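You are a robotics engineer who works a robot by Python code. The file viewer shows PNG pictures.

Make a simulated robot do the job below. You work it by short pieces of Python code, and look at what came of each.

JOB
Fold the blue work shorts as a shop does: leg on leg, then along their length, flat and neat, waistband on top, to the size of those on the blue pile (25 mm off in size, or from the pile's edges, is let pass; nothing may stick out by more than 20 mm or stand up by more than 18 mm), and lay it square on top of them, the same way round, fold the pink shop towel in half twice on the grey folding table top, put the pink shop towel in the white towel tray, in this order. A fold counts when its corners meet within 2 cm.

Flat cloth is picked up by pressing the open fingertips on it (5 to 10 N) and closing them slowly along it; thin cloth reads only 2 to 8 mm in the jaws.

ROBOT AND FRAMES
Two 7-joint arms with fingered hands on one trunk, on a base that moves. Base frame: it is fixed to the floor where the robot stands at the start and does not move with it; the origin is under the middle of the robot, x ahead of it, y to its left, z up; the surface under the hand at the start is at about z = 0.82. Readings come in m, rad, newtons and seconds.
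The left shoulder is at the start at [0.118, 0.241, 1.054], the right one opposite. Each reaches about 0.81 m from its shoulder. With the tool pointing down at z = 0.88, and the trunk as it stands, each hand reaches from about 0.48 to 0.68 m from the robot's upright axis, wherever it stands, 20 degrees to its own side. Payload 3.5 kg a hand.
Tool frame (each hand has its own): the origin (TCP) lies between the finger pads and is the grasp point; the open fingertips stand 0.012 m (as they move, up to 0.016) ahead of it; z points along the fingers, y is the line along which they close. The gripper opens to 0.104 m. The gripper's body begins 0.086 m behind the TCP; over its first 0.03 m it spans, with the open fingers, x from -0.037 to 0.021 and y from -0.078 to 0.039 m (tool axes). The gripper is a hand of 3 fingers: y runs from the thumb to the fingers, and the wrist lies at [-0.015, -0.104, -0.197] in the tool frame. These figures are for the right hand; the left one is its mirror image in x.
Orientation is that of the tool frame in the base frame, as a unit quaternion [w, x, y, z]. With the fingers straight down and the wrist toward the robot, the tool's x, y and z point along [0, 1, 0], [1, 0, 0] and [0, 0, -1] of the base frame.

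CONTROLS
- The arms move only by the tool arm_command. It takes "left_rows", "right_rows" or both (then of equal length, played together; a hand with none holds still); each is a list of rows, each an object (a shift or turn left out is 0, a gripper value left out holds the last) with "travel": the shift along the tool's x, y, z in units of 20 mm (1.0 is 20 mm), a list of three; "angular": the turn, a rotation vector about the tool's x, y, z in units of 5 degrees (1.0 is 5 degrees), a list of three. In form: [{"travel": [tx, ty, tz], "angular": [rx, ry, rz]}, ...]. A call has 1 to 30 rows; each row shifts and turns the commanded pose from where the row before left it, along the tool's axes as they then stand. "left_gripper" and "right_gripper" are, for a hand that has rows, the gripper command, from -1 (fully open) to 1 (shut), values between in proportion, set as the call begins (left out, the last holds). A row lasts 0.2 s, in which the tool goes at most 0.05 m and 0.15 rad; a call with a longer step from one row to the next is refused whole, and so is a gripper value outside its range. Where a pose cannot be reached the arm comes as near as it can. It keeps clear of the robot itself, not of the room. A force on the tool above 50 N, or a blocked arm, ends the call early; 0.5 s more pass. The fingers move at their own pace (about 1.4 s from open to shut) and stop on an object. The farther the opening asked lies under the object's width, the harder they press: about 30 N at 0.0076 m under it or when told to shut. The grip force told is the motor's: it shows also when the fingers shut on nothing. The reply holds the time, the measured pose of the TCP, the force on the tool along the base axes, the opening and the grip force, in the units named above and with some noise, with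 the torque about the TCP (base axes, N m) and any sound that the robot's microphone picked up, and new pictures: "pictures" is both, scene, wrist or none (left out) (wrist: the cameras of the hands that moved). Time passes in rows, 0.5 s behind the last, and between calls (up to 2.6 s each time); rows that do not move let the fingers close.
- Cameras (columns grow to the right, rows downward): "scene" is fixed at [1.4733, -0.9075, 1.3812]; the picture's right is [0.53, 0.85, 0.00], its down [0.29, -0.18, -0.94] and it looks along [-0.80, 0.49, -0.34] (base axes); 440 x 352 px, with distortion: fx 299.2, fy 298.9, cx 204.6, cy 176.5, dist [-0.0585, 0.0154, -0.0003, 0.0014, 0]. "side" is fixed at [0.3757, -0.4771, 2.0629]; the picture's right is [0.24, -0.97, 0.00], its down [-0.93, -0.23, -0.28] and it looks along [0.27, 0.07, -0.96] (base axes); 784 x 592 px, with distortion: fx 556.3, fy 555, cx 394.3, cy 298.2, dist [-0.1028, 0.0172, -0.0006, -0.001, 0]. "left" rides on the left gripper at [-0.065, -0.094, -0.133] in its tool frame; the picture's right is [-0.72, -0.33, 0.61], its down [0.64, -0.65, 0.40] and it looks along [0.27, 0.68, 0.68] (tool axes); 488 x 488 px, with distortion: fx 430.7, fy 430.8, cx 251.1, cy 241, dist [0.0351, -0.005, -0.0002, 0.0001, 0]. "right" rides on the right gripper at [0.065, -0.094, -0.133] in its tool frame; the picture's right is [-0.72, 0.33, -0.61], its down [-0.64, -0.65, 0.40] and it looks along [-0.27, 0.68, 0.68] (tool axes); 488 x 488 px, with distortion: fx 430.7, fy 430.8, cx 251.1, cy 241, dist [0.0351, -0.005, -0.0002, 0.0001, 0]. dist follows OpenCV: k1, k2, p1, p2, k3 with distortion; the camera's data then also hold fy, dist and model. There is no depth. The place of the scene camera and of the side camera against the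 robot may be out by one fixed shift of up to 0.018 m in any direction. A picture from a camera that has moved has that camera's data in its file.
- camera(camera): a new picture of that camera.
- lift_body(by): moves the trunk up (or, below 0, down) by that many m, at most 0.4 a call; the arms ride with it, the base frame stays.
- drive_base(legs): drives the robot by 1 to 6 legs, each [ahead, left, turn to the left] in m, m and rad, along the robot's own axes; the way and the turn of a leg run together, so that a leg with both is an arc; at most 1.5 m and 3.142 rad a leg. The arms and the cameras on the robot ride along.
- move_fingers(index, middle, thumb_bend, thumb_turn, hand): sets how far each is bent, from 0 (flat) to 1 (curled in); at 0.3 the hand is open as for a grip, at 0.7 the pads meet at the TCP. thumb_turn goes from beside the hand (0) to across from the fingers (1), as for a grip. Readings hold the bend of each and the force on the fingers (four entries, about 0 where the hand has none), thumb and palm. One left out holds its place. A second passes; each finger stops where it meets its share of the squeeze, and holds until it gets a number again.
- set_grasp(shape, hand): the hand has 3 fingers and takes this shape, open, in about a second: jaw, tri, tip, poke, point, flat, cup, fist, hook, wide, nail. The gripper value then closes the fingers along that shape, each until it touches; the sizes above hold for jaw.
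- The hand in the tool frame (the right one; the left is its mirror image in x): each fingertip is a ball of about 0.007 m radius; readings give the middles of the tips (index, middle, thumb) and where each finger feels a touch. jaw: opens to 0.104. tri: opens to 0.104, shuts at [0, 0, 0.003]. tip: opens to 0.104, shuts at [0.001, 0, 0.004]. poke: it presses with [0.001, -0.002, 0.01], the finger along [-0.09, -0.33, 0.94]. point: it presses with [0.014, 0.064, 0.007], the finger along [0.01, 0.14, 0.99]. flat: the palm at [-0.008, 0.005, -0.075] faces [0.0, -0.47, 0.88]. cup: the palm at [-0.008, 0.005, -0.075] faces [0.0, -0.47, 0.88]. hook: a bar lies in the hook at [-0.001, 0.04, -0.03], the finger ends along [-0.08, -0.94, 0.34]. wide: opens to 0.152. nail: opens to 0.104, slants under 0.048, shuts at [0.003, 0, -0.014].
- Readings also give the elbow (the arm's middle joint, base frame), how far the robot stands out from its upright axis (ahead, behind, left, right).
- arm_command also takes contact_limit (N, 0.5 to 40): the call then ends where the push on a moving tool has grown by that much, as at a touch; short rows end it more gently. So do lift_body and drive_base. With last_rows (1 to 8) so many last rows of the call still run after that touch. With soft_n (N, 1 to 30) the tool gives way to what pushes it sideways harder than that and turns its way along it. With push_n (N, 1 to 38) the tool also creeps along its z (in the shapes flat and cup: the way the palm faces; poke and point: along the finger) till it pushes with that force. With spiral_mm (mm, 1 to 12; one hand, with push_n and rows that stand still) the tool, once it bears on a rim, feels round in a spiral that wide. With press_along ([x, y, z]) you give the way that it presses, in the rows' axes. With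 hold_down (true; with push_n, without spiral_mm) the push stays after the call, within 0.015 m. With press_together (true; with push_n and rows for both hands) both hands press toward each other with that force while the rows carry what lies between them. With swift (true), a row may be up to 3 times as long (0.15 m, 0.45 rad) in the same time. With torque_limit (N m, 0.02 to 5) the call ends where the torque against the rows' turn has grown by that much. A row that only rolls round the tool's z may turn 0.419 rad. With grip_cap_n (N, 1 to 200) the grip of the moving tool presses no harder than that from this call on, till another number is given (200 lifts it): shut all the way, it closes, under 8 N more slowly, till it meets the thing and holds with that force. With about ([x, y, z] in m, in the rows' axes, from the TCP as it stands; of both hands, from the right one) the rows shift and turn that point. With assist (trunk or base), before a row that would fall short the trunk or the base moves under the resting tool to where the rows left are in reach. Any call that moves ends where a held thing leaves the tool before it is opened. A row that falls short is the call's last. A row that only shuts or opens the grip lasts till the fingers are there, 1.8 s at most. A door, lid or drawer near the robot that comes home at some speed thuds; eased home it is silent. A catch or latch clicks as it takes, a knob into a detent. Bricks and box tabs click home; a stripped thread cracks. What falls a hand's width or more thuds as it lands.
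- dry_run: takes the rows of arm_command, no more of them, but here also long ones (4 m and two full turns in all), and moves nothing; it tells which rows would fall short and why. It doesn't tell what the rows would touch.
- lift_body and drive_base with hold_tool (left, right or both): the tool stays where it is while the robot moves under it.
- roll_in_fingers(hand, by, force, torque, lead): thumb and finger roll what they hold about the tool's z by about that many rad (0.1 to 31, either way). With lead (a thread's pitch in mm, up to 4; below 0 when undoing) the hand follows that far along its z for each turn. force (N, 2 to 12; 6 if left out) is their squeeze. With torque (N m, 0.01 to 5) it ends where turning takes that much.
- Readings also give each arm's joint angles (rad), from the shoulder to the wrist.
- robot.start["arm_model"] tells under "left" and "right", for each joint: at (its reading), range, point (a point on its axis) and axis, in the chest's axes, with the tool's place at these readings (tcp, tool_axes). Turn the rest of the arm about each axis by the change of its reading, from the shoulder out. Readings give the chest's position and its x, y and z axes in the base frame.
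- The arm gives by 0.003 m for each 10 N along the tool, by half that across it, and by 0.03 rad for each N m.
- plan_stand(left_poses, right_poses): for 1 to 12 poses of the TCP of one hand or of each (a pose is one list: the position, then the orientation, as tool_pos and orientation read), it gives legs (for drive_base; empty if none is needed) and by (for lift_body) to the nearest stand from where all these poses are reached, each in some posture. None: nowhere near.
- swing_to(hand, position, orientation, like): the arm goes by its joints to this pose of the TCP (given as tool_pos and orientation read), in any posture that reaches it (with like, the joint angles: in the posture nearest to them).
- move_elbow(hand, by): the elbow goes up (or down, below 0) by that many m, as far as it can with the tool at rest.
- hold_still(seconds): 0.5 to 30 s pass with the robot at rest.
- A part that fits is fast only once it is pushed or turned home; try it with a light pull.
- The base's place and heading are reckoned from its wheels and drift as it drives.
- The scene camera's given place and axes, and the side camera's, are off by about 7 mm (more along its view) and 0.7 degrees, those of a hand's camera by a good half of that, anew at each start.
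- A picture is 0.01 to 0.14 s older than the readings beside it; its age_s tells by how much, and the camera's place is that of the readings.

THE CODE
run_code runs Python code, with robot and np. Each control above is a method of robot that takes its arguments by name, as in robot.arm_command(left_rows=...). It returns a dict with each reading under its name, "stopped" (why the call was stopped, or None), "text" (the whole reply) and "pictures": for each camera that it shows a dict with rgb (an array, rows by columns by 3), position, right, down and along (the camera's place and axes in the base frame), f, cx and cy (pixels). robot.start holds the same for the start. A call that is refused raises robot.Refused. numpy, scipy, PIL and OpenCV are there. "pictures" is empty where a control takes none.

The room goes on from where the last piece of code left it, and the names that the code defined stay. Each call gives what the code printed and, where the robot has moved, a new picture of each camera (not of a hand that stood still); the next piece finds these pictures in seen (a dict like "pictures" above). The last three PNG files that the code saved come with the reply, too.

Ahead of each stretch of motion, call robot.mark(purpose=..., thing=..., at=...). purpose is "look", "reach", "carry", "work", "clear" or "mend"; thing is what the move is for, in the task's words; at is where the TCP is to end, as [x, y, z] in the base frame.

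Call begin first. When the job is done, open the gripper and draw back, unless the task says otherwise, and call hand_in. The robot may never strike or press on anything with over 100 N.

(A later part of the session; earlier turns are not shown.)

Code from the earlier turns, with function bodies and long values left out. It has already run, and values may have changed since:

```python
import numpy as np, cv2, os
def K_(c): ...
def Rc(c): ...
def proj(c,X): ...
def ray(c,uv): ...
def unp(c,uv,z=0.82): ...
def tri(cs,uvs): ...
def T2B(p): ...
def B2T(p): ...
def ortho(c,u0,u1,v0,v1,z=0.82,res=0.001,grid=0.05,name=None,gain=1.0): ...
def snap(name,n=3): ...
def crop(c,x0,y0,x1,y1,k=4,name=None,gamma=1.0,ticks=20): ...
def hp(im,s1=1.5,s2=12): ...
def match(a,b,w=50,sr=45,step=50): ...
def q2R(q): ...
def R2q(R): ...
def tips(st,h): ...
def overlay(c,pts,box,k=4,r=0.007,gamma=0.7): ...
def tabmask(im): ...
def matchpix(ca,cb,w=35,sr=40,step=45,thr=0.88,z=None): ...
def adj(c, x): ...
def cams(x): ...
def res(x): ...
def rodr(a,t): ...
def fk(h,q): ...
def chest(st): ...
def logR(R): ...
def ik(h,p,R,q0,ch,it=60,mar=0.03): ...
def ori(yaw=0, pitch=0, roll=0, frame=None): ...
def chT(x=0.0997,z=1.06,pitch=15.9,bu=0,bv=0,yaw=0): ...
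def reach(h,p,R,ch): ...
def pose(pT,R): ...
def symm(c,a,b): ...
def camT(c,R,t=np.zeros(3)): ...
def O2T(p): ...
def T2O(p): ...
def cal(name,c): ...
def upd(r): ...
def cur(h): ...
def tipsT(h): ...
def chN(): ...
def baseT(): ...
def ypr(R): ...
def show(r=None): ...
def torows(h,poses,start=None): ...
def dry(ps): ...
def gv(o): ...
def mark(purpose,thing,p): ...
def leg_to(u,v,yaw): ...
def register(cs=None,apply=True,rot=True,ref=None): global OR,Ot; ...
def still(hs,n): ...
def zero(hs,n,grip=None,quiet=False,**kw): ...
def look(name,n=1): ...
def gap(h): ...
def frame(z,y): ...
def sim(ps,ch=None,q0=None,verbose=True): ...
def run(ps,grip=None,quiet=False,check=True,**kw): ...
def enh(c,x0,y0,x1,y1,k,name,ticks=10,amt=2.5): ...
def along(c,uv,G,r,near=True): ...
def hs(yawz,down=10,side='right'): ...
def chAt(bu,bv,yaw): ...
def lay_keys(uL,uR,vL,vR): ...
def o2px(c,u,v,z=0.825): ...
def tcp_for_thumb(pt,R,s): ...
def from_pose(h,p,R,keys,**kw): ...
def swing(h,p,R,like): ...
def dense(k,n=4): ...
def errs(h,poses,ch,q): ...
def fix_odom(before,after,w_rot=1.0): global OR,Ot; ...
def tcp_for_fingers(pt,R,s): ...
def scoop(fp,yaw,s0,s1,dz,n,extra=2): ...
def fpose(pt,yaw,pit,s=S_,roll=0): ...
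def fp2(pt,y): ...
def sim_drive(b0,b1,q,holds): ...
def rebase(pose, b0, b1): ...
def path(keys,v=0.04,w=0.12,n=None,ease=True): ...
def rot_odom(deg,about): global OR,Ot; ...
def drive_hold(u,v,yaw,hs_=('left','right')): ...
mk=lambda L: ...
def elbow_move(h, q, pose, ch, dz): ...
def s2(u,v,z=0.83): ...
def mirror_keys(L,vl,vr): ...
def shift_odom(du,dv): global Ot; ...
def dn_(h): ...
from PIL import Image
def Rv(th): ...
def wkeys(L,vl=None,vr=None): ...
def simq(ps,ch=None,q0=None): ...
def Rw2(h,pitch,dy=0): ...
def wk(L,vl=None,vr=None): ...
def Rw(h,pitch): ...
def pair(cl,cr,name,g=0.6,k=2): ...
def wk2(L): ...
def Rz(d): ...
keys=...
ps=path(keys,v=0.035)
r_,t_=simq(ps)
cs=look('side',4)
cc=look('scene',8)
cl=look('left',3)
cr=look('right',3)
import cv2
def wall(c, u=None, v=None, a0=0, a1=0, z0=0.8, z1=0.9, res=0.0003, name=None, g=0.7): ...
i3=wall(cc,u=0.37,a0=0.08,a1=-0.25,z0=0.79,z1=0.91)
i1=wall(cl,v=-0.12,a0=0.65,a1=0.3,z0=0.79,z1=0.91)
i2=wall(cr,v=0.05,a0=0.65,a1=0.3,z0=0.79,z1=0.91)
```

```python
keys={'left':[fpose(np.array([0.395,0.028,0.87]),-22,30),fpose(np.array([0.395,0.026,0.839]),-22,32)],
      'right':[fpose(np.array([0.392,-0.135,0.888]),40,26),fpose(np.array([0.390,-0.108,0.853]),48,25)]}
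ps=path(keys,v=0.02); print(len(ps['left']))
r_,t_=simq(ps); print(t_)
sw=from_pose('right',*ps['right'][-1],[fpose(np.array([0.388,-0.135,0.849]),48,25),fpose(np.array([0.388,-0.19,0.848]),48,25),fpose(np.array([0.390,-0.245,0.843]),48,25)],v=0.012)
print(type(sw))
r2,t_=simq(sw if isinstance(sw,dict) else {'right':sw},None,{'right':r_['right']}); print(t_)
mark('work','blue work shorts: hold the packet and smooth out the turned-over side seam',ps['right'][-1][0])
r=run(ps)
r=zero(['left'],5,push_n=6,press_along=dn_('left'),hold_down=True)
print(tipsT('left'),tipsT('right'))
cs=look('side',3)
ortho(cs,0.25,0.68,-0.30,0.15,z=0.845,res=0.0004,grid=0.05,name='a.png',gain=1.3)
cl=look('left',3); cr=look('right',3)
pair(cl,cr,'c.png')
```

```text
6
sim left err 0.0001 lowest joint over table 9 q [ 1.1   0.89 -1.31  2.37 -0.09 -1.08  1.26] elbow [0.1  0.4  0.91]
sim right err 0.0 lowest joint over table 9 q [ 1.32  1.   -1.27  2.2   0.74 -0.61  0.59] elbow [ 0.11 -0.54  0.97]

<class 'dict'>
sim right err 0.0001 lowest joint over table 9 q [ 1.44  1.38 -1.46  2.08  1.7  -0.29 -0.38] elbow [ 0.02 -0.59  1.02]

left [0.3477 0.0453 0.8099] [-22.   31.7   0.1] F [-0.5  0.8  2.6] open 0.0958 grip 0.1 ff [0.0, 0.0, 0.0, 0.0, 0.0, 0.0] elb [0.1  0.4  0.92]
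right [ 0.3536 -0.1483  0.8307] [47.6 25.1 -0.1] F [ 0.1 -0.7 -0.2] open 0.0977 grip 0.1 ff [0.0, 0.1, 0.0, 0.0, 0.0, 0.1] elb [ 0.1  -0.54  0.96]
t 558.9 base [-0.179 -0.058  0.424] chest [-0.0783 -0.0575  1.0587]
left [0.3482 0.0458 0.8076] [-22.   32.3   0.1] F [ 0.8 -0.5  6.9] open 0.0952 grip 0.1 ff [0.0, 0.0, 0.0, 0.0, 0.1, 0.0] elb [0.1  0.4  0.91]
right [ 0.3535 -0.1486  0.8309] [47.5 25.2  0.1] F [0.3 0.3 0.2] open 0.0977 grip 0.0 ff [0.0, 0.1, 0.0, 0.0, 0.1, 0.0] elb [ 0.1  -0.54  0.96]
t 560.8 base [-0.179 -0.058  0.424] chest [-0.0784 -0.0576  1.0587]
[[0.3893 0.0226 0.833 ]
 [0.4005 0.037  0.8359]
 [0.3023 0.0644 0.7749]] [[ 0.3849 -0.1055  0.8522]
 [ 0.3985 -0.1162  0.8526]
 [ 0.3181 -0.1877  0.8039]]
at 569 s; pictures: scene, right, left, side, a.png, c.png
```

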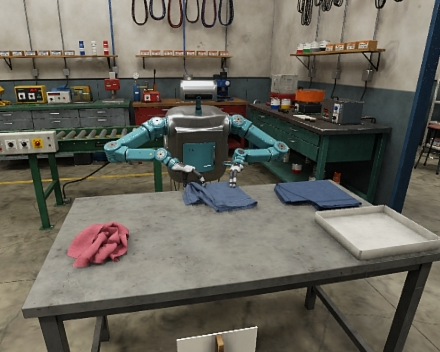

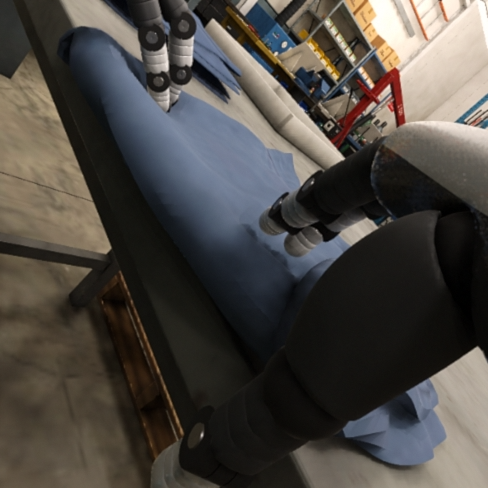

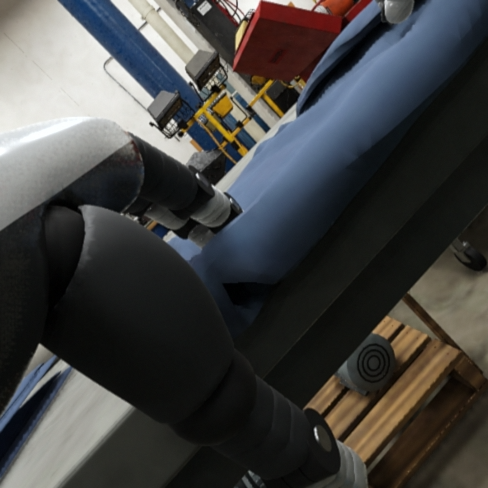

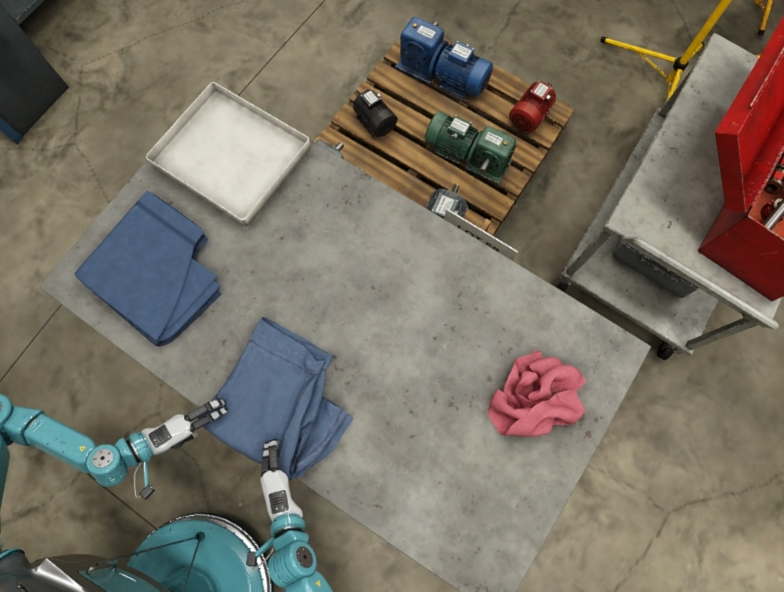

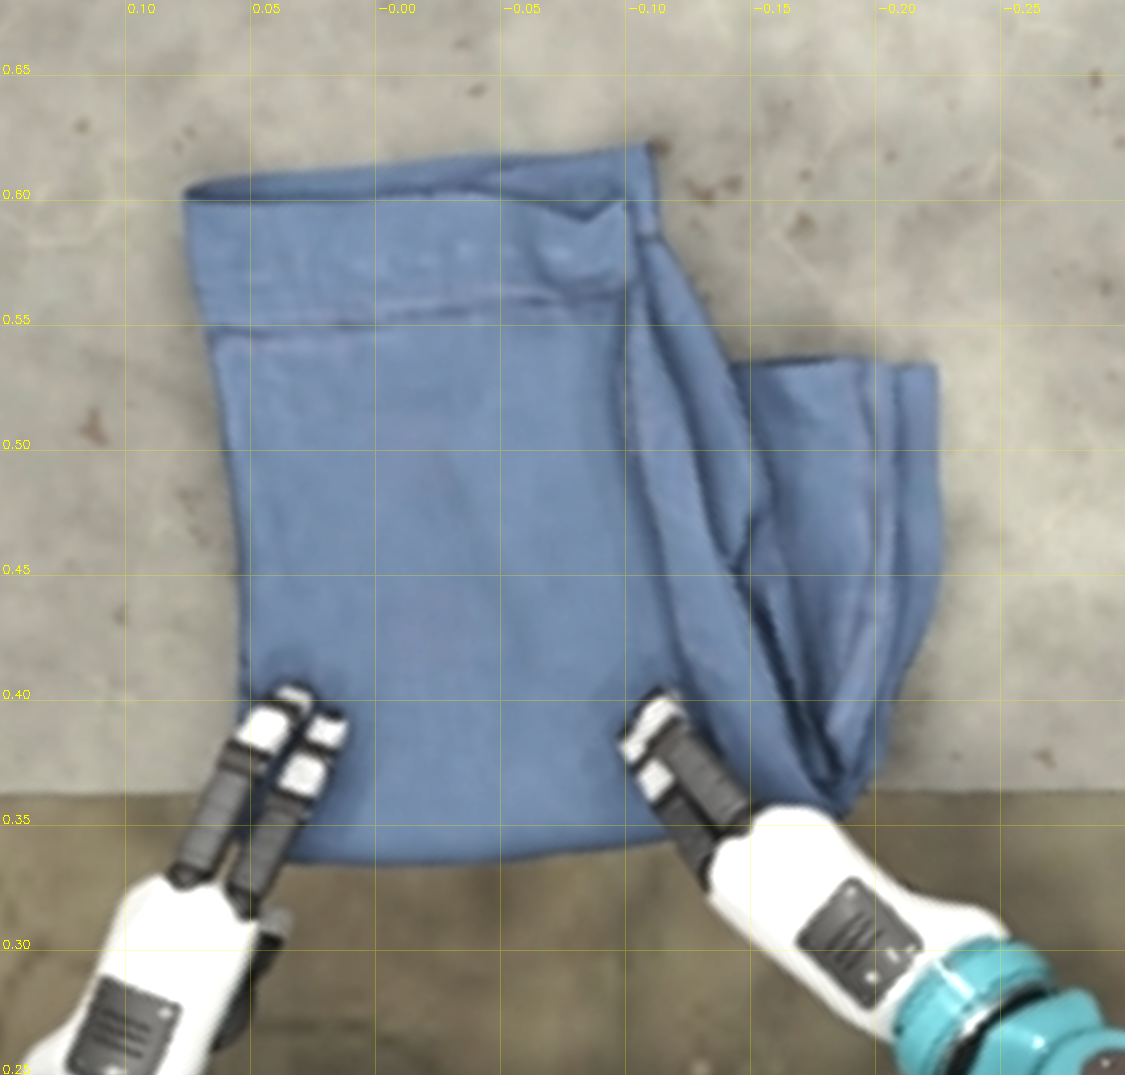

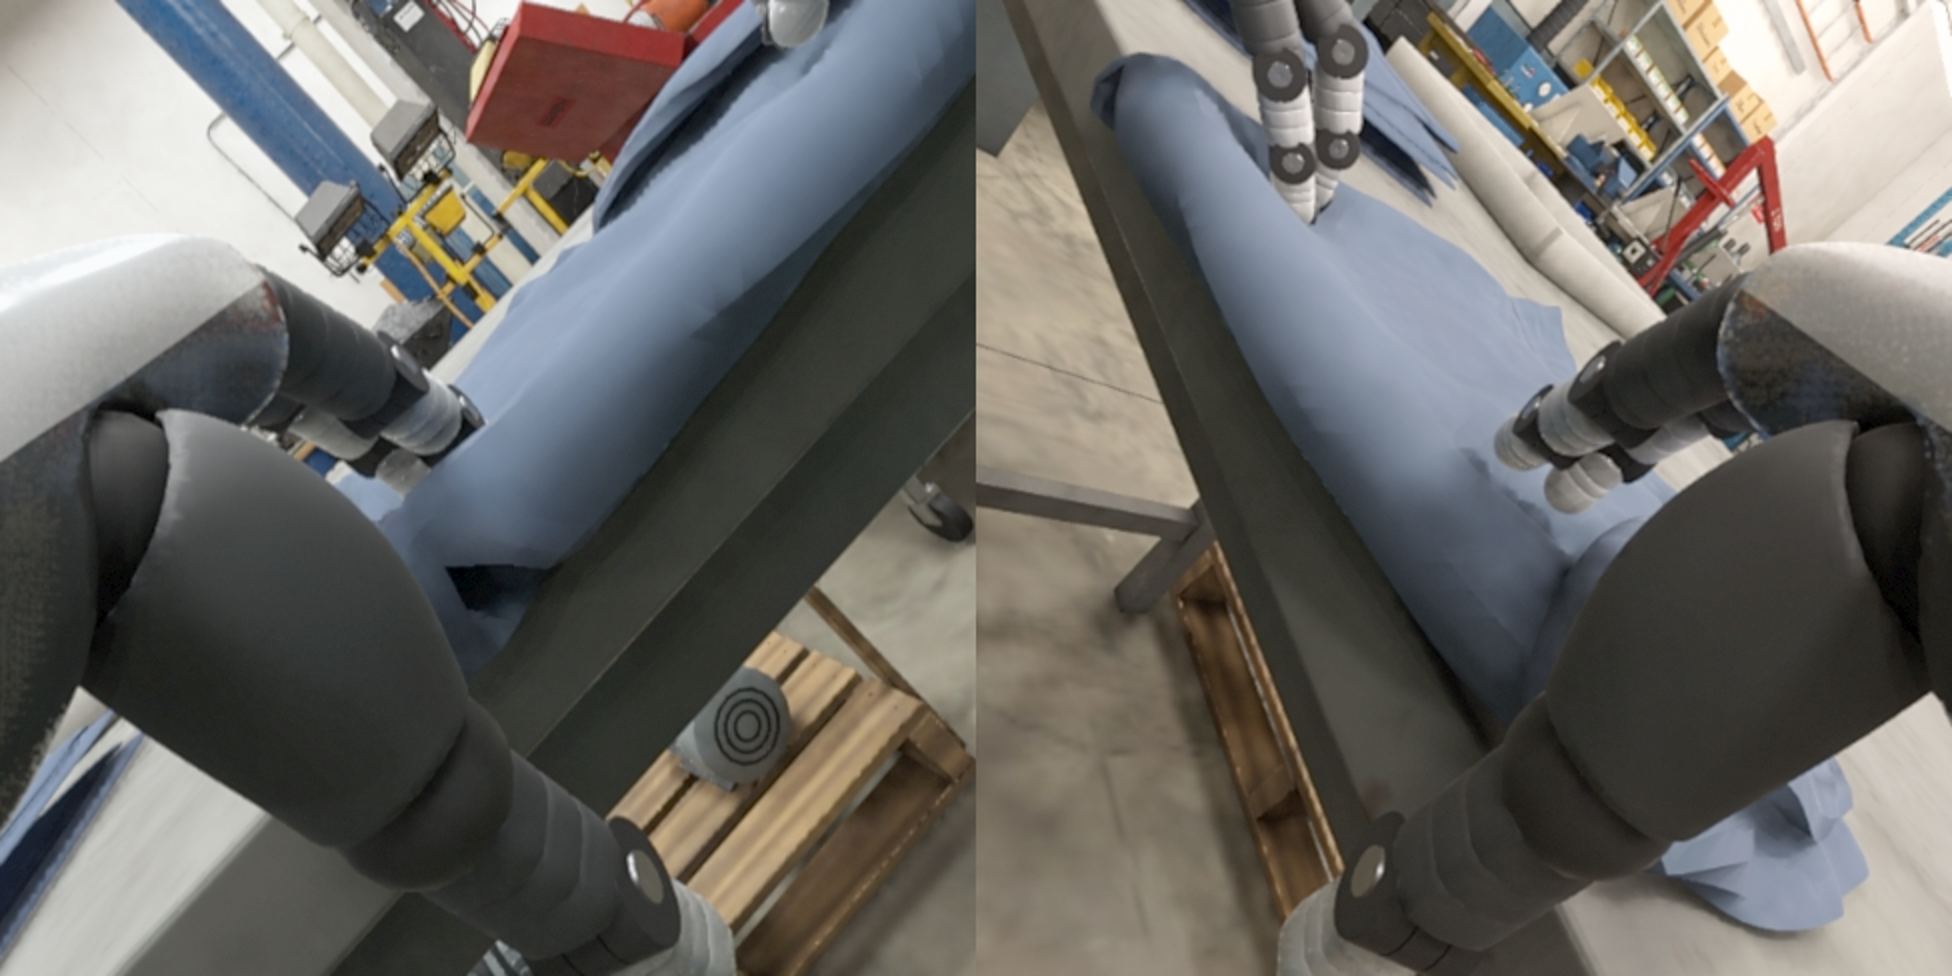

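```python
ps=path({'right':[fpose(np.array([0.390,-0.120,0.8455]),46,25),fpose(np.array([0.388,-0.15,0.846]),42,26),fpose(np.array([0.388,-0.19,0.848]),38,26)]},v=0.011); print(len(ps['right']))
r_,t_=simq(ps); print(t_)
r=run(ps)
cs=look('side',3)
ortho(cs,0.25,0.68,-0.30,0.15,z=0.845,res=0.0004,grid=0.05,name='a.png',gain=1.3)
cl=look('left',3); cr=look('right',3)
pair(cl,cr,'c.png')
```

```text
9
sim right err 0.0003 lowest joint over table 9 q [ 1.14  1.23 -1.16  2.3   0.56 -0.56  0.77] elbow [ 0.05 -0.57  0.98]

left [0.3481 0.0457 0.808 ] [-22.   32.3   0.1] F [ 1.2 -1.4  7. ] open 0.0952 grip 0.0 ff [0.1, 0.1, 0.0, 0.1, 0.0, 0.0] elb [0.1  0.4  0.91]
right [ 0.3447 -0.2241  0.8257] [38.2 26.1 -0.1] F [-0.   0.4  0.4] open 0.0968 grip 0.1 ff [0.0, 0.0, 0.1, 0.0, 0.0, 0.1] elb [ 0.05 -0.57  0.98]
t 573.7 base [-0.179 -0.058  0.424] chest [-0.0784 -0.0575  1.0586]
at 581 s; pictures: scene, right, side, a.png, c.png
```

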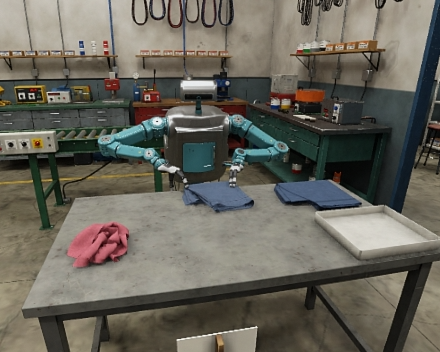

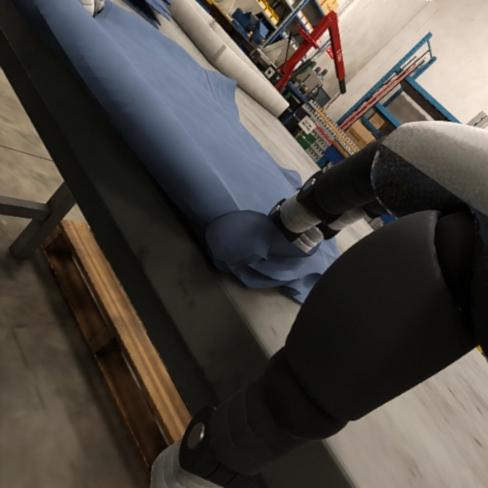

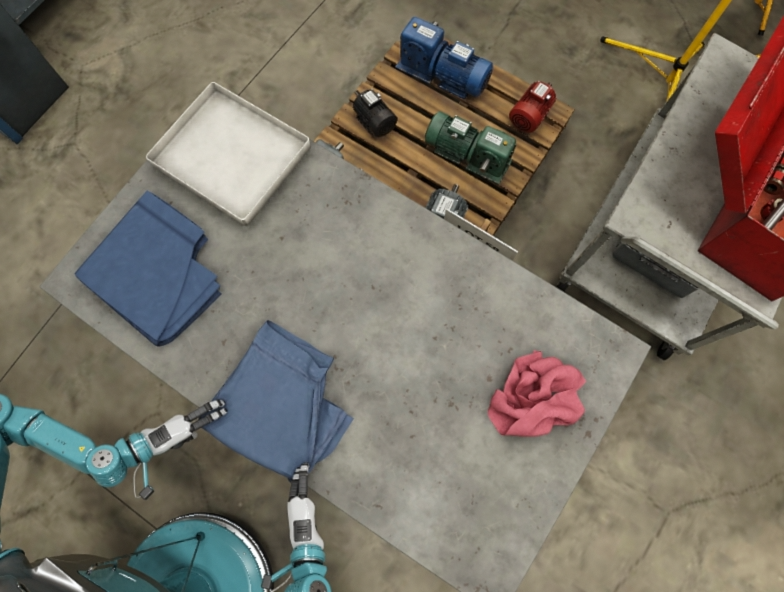

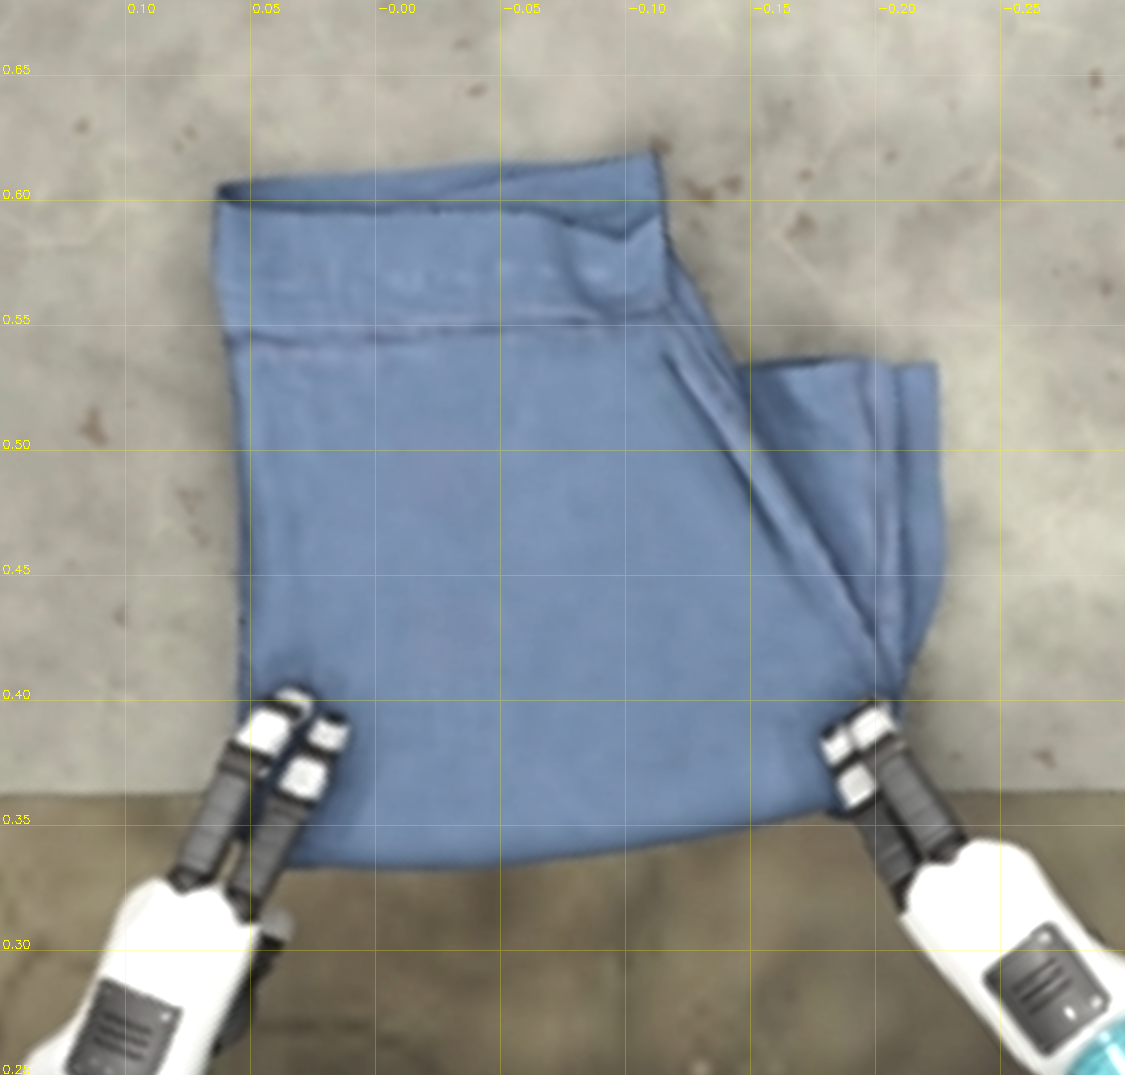

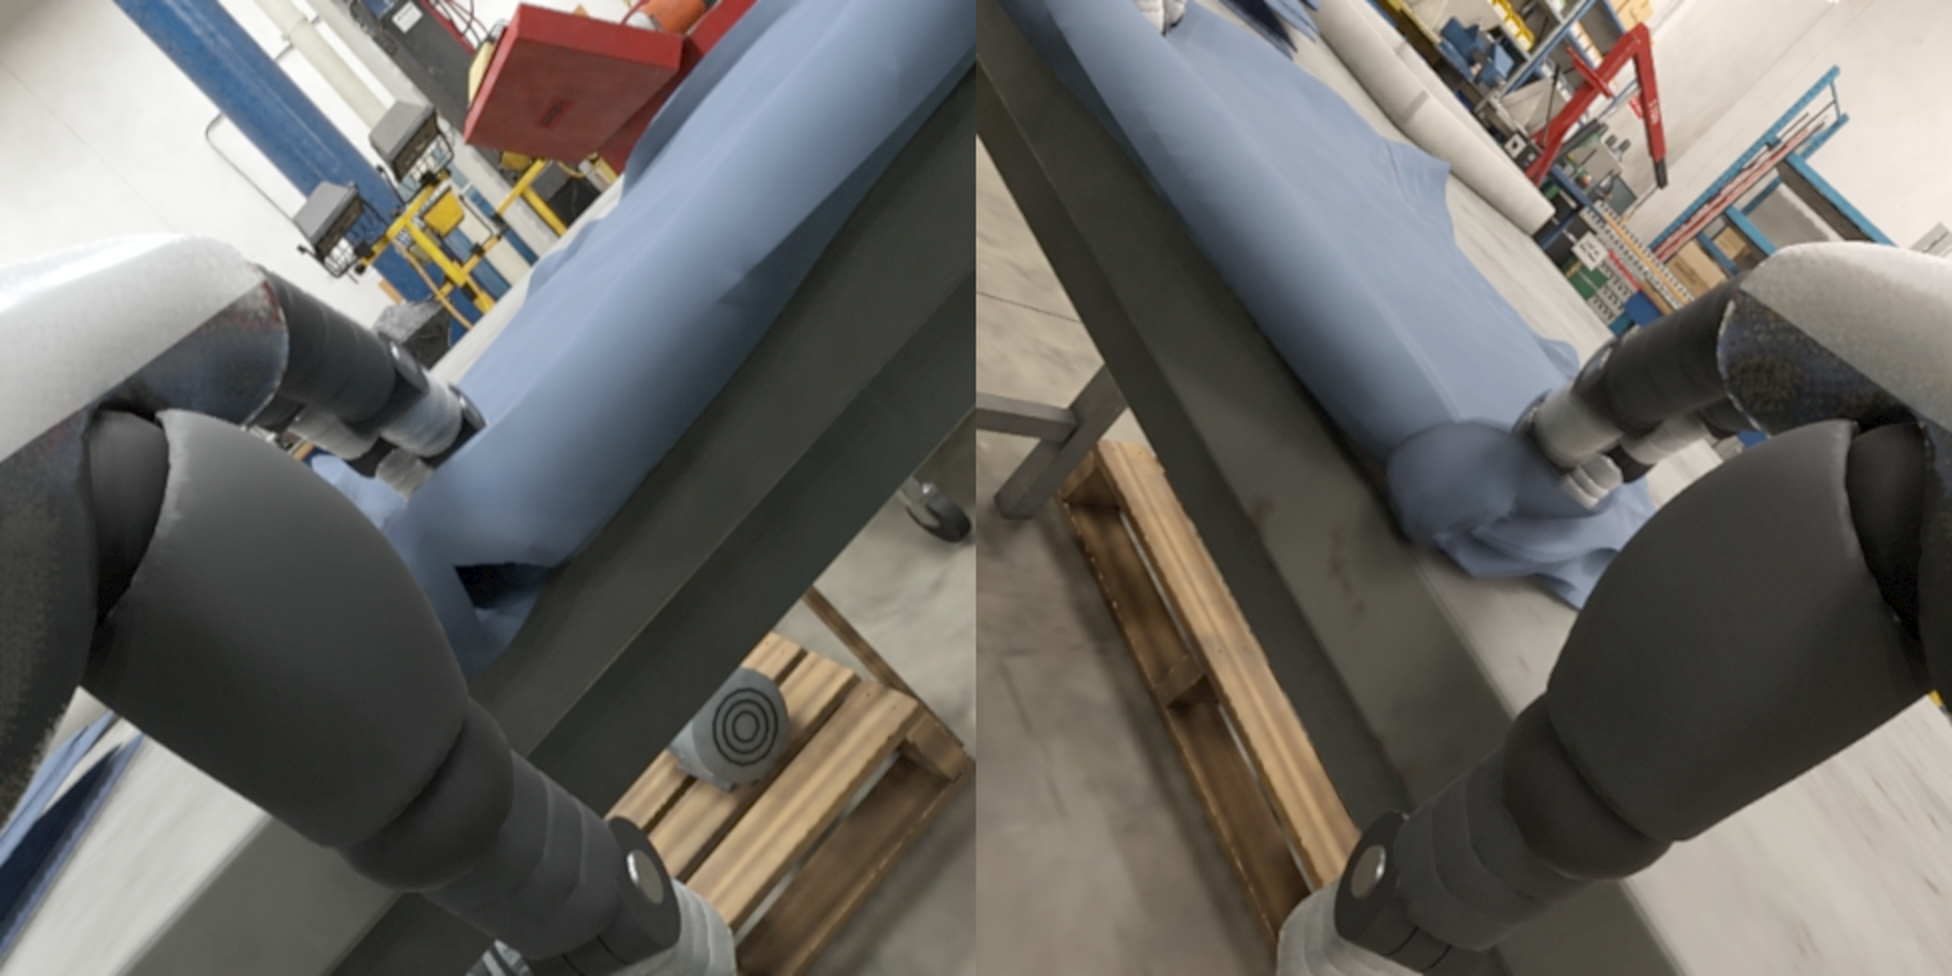

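```python
ps=path({'right':[fpose(np.array([0.383,-0.212,0.844]),37,26),fpose(np.array([0.378,-0.238,0.840]),36,26)]},v=0.010); print(len(ps['right']))
r_,t_=simq(ps); print(t_)
r=run(ps)
cs=look('side',3)
ortho(cs,0.25,0.68,-0.30,0.15,z=0.845,res=0.0004,grid=0.05,name='a.png',gain=1.3)
cl=look('left',1); cr=look('right',3)
crop(cr,120,100,360,340,5,'c.png',gamma=0.7)
```

```text
6
sim right err 0.0002 lowest joint over table 9 q [ 1.11  1.39 -1.19  2.3   0.52 -0.41  0.81] elbow [ 0.01 -0.59  1.01]

left [0.3464 0.0445 0.8095] [-22.   32.3   0.1] F [ 0.4 -1.   7.1] open 0.0951 grip 0.1 ff [0.0, 0.1, 0.1, 0.0, 0.0, 0.0] elb [0.1  0.4  0.91]
right [ 0.3325 -0.2728  0.8183] [36.  25.9  0.1] F [0.1 0.3 0. ] open 0.0977 grip 0.2 ff [0.1, 0.0, 0.1, 0.0, 0.1, 0.0] elb [ 0.01 -0.59  1.01]
t 585.5 base [-0.179 -0.058  0.424] chest [-0.0771 -0.0579  1.0582]
at 592 s; pictures: scene, right, side, a.png, c.png
```

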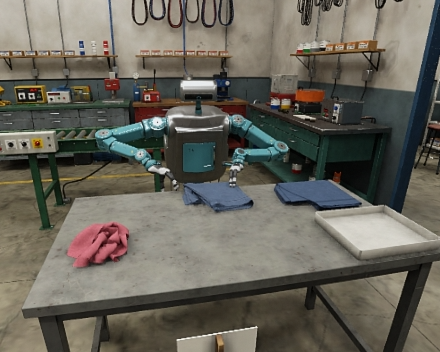

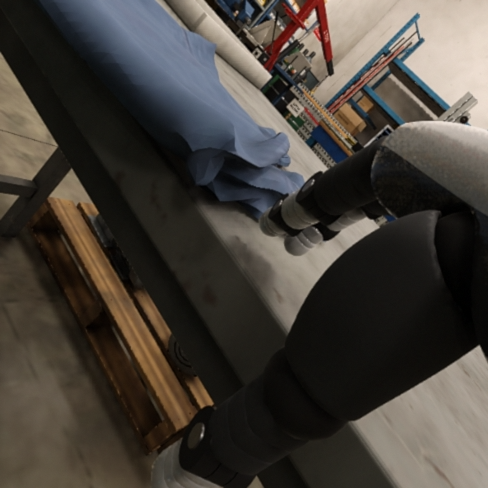

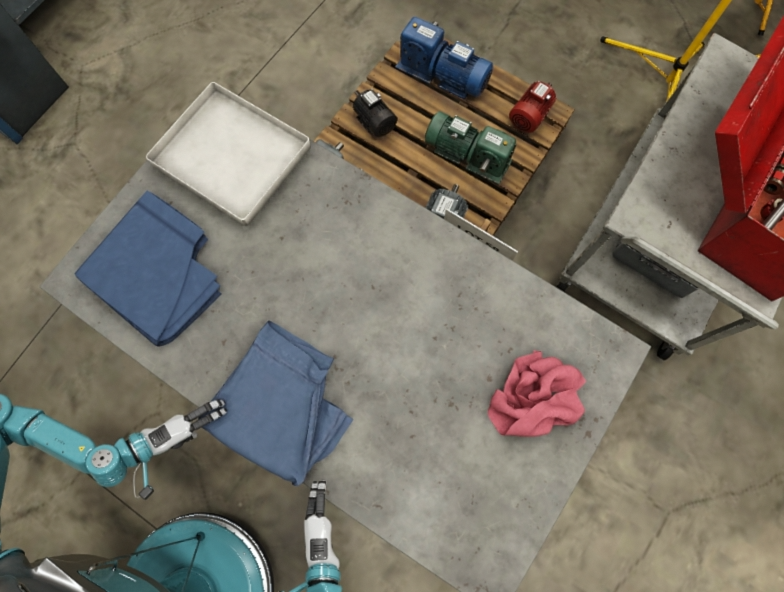

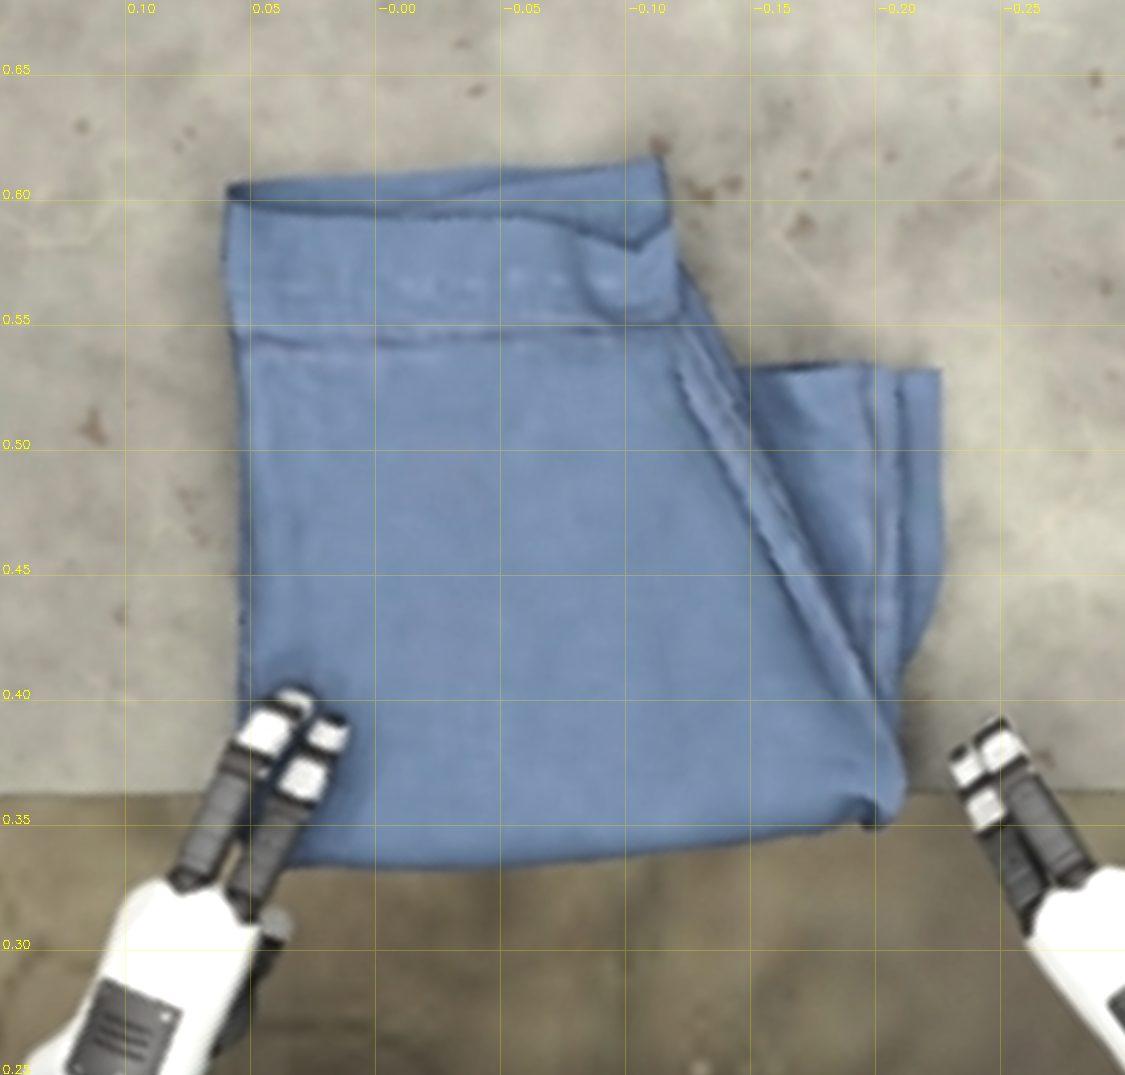

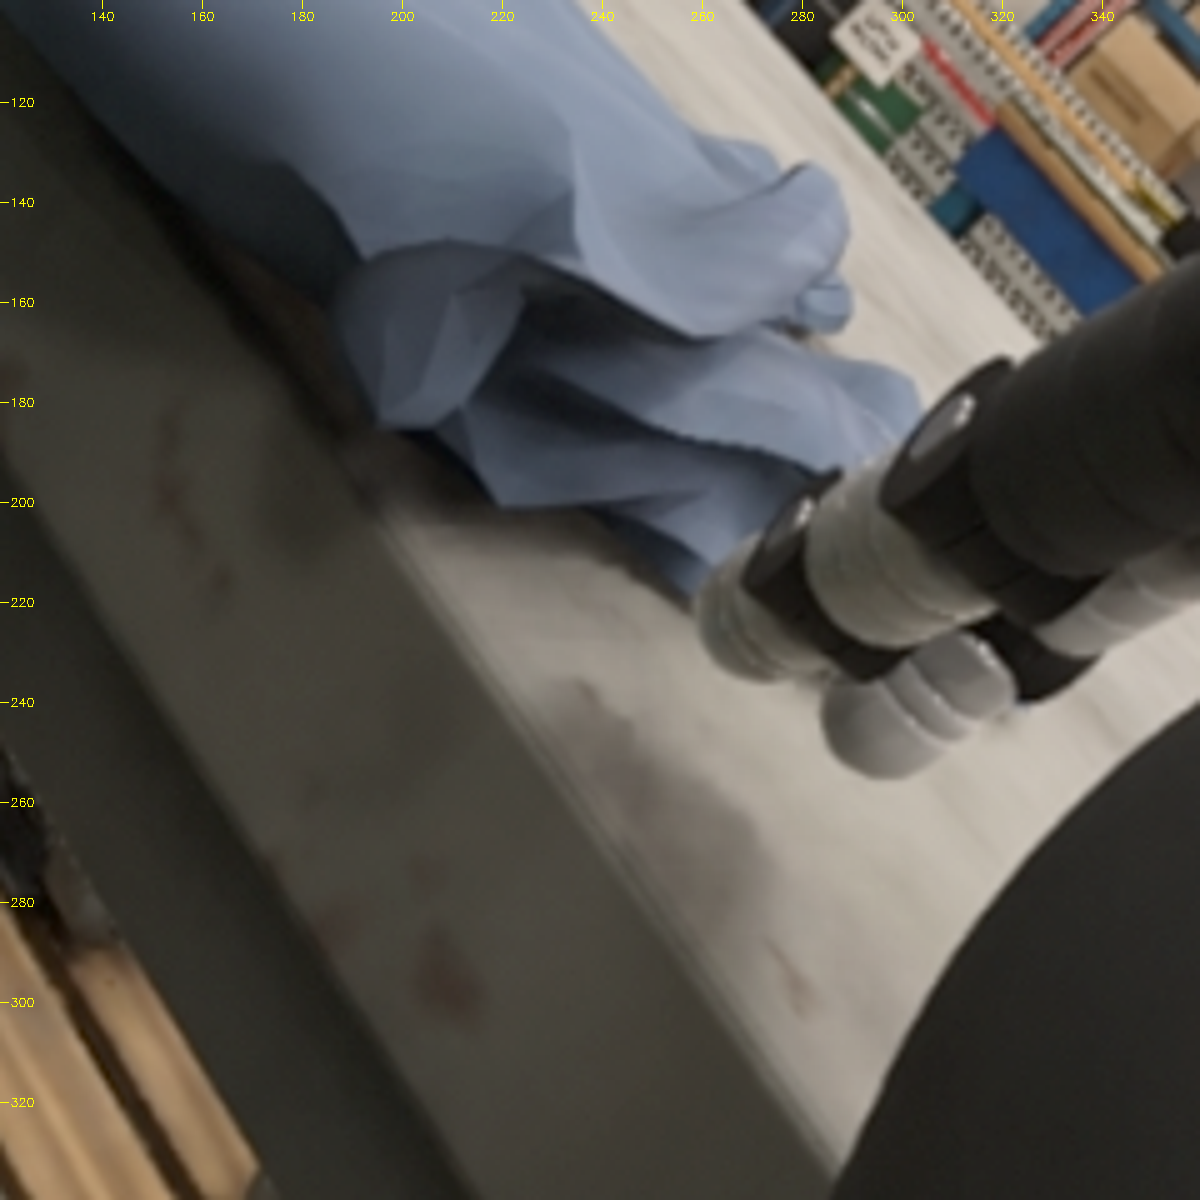

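```python
cc=look('scene',10); cl=look('left',3)
i1=wall(cc,u=0.37,a0=0.08,a1=-0.25,z0=0.72,z1=0.89); i2=wall(cr,u=0.375,a0=0.08,a1=-0.25,z0=0.80,z1=0.89)
Image.fromarray(np.vstack([i1,i2])).save('a.png')
crop(cc,172,170,262,220,14,'b.png',gamma=0.6,ticks=10)
print(cr['position'],cl['position'])
for uv in [(281,133),(260,167),(235,135),(222,151)]:
    print(uv,[unp(cr,np.array([uv]),z).round(3)[0] for z in (0.85,0.855,0.86,0.865)])
```

```text
[ 0.1803 -0.3036  0.8924] [0.1854 0.0453 0.8659]
(281, 133) [array([ 0.552, -0.114,  0.85 ]), array([ 0.509, -0.136,  0.855]), array([ 0.465, -0.159,  0.86 ]), array([ 0.421, -0.181,  0.865])]
(260, 167) [array([ 0.382, -0.206,  0.85 ]), array([ 0.358, -0.218,  0.855]), array([ 0.334, -0.229,  0.86 ]), array([ 0.311, -0.241,  0.865])]
(235, 135) [array([ 0.383, -0.181,  0.85 ]), array([ 0.359, -0.196,  0.855]), array([ 0.336, -0.21 ,  0.86 ]), array([ 0.312, -0.225,  0.865])]
(222, 151) [array([ 0.341, -0.208,  0.85 ]), array([ 0.322, -0.219,  0.855]), array([ 0.303, -0.23 ,  0.86 ]), array([ 0.284, -0.242,  0.865])]
at 602 s; pictures: a.png, b.png
```

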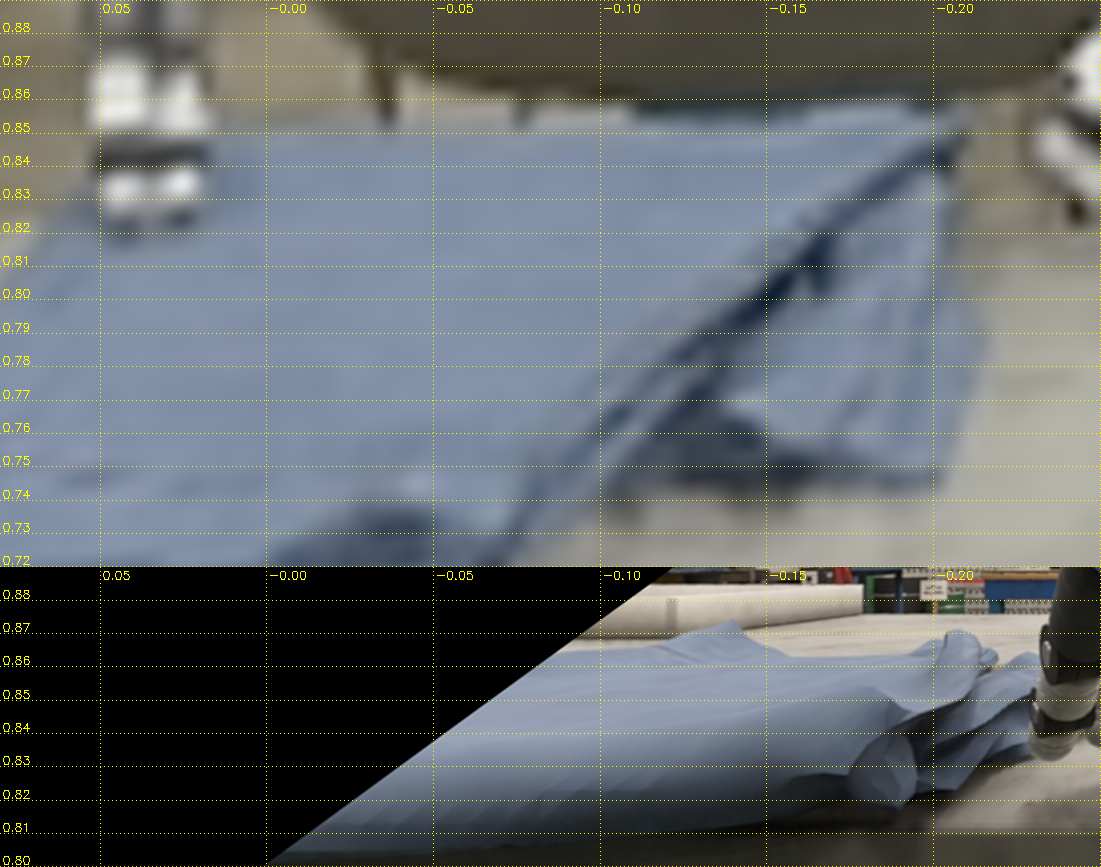

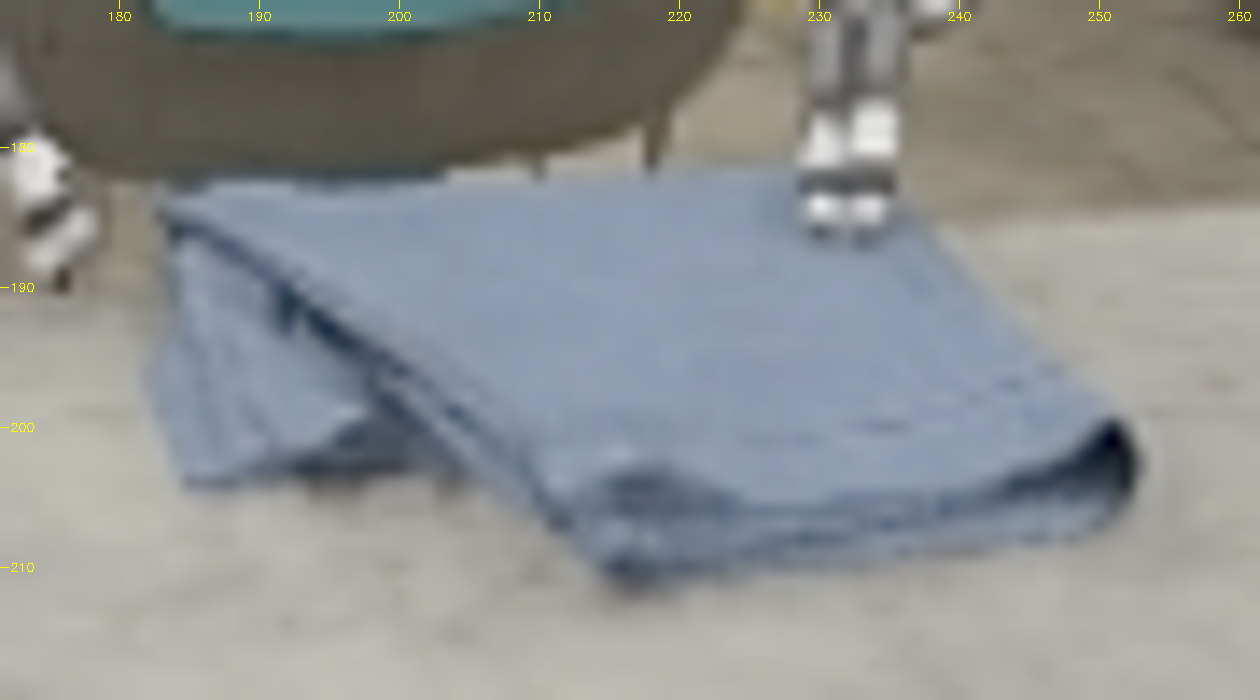

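```python
ps=path({'right':[fpose(np.array([0.392,-0.225,0.868]),33,28),fpose(np.array([0.409,-0.185,0.872]),29,31),fpose(np.array([0.410,-0.172,0.858]),27,32),fpose(np.array([0.410,-0.172,0.838]),27,32)]},v=0.02); print(len(ps['right']))
r_,t_=simq(ps); print(t_)
mark('work','blue work shorts: slide the fold over the table edge',ps['right'][-1][0]+np.array([-0.039,-0.008,0]))
r=run(ps,quiet=True)
pl,Rl=cur('left'); pr,Rr=cur('right')
print(tipsT('right'))
dl=np.array([-0.023,0.0,0]); dr=np.array([-0.039,-0.008,0])
fr=[0,0,0,0.08,0.25,0.45,0.65,0.82,0.95,1,1]
ps={'left':[(pl+dl*f_,Rl) for f_ in fr],'right':[(pr+dr*f_,Rr) for f_ in fr]}
r=run(ps,push_n=5,press_along=dn_('left'))
print(tipsT('left'),tipsT('right'))
cs=look('side',3)
ortho(cs,0.25,0.68,-0.30,0.15,z=0.84,res=0.0004,grid=0.05,name='a.png',gain=1.3)
cl=look('left',3); cr=look('right',3)
pair(cl,cr,'c.png')
```

```text
8
sim right err 0.0003 lowest joint over table 9 q [ 0.96  1.04 -1.1   2.32  0.05 -0.8   1.12] elbow [ 0.07 -0.54  0.92]

[[ 0.4059 -0.166   0.8387]
 [ 0.4173 -0.1794  0.8396]
 [ 0.3213 -0.2168  0.7774]]
left [0.3237 0.0438 0.8109] [-22.3  32.4   0.1] F [ 0.7 -0.7  4.5] open 0.0946 grip 0.0 ff [0.0, 0.0, 0.0, 0.1, 0.0, 0.0] elb [0.09 0.41 0.91]
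right [ 0.3253 -0.2014  0.8063] [27.4 32.7 -0.1] F [0.2 0.2 4.4] open 0.0986 grip 0.0 ff [0.0, 0.0, 0.0, 0.1, 0.0, 0.1] elb [ 0.04 -0.55  0.93]
t 609.0 base [-0.179 -0.058  0.424] chest [-0.0774 -0.0577  1.0586]
[[0.3629 0.0204 0.8334]
 [0.3758 0.0348 0.8393]
 [0.2778 0.0626 0.7781]] [[ 0.368  -0.1725  0.8357]
 [ 0.3777 -0.1865  0.8354]
 [ 0.2819 -0.2244  0.7725]]
at 617 s; pictures: scene, right, left, side, a.png, c.png
```

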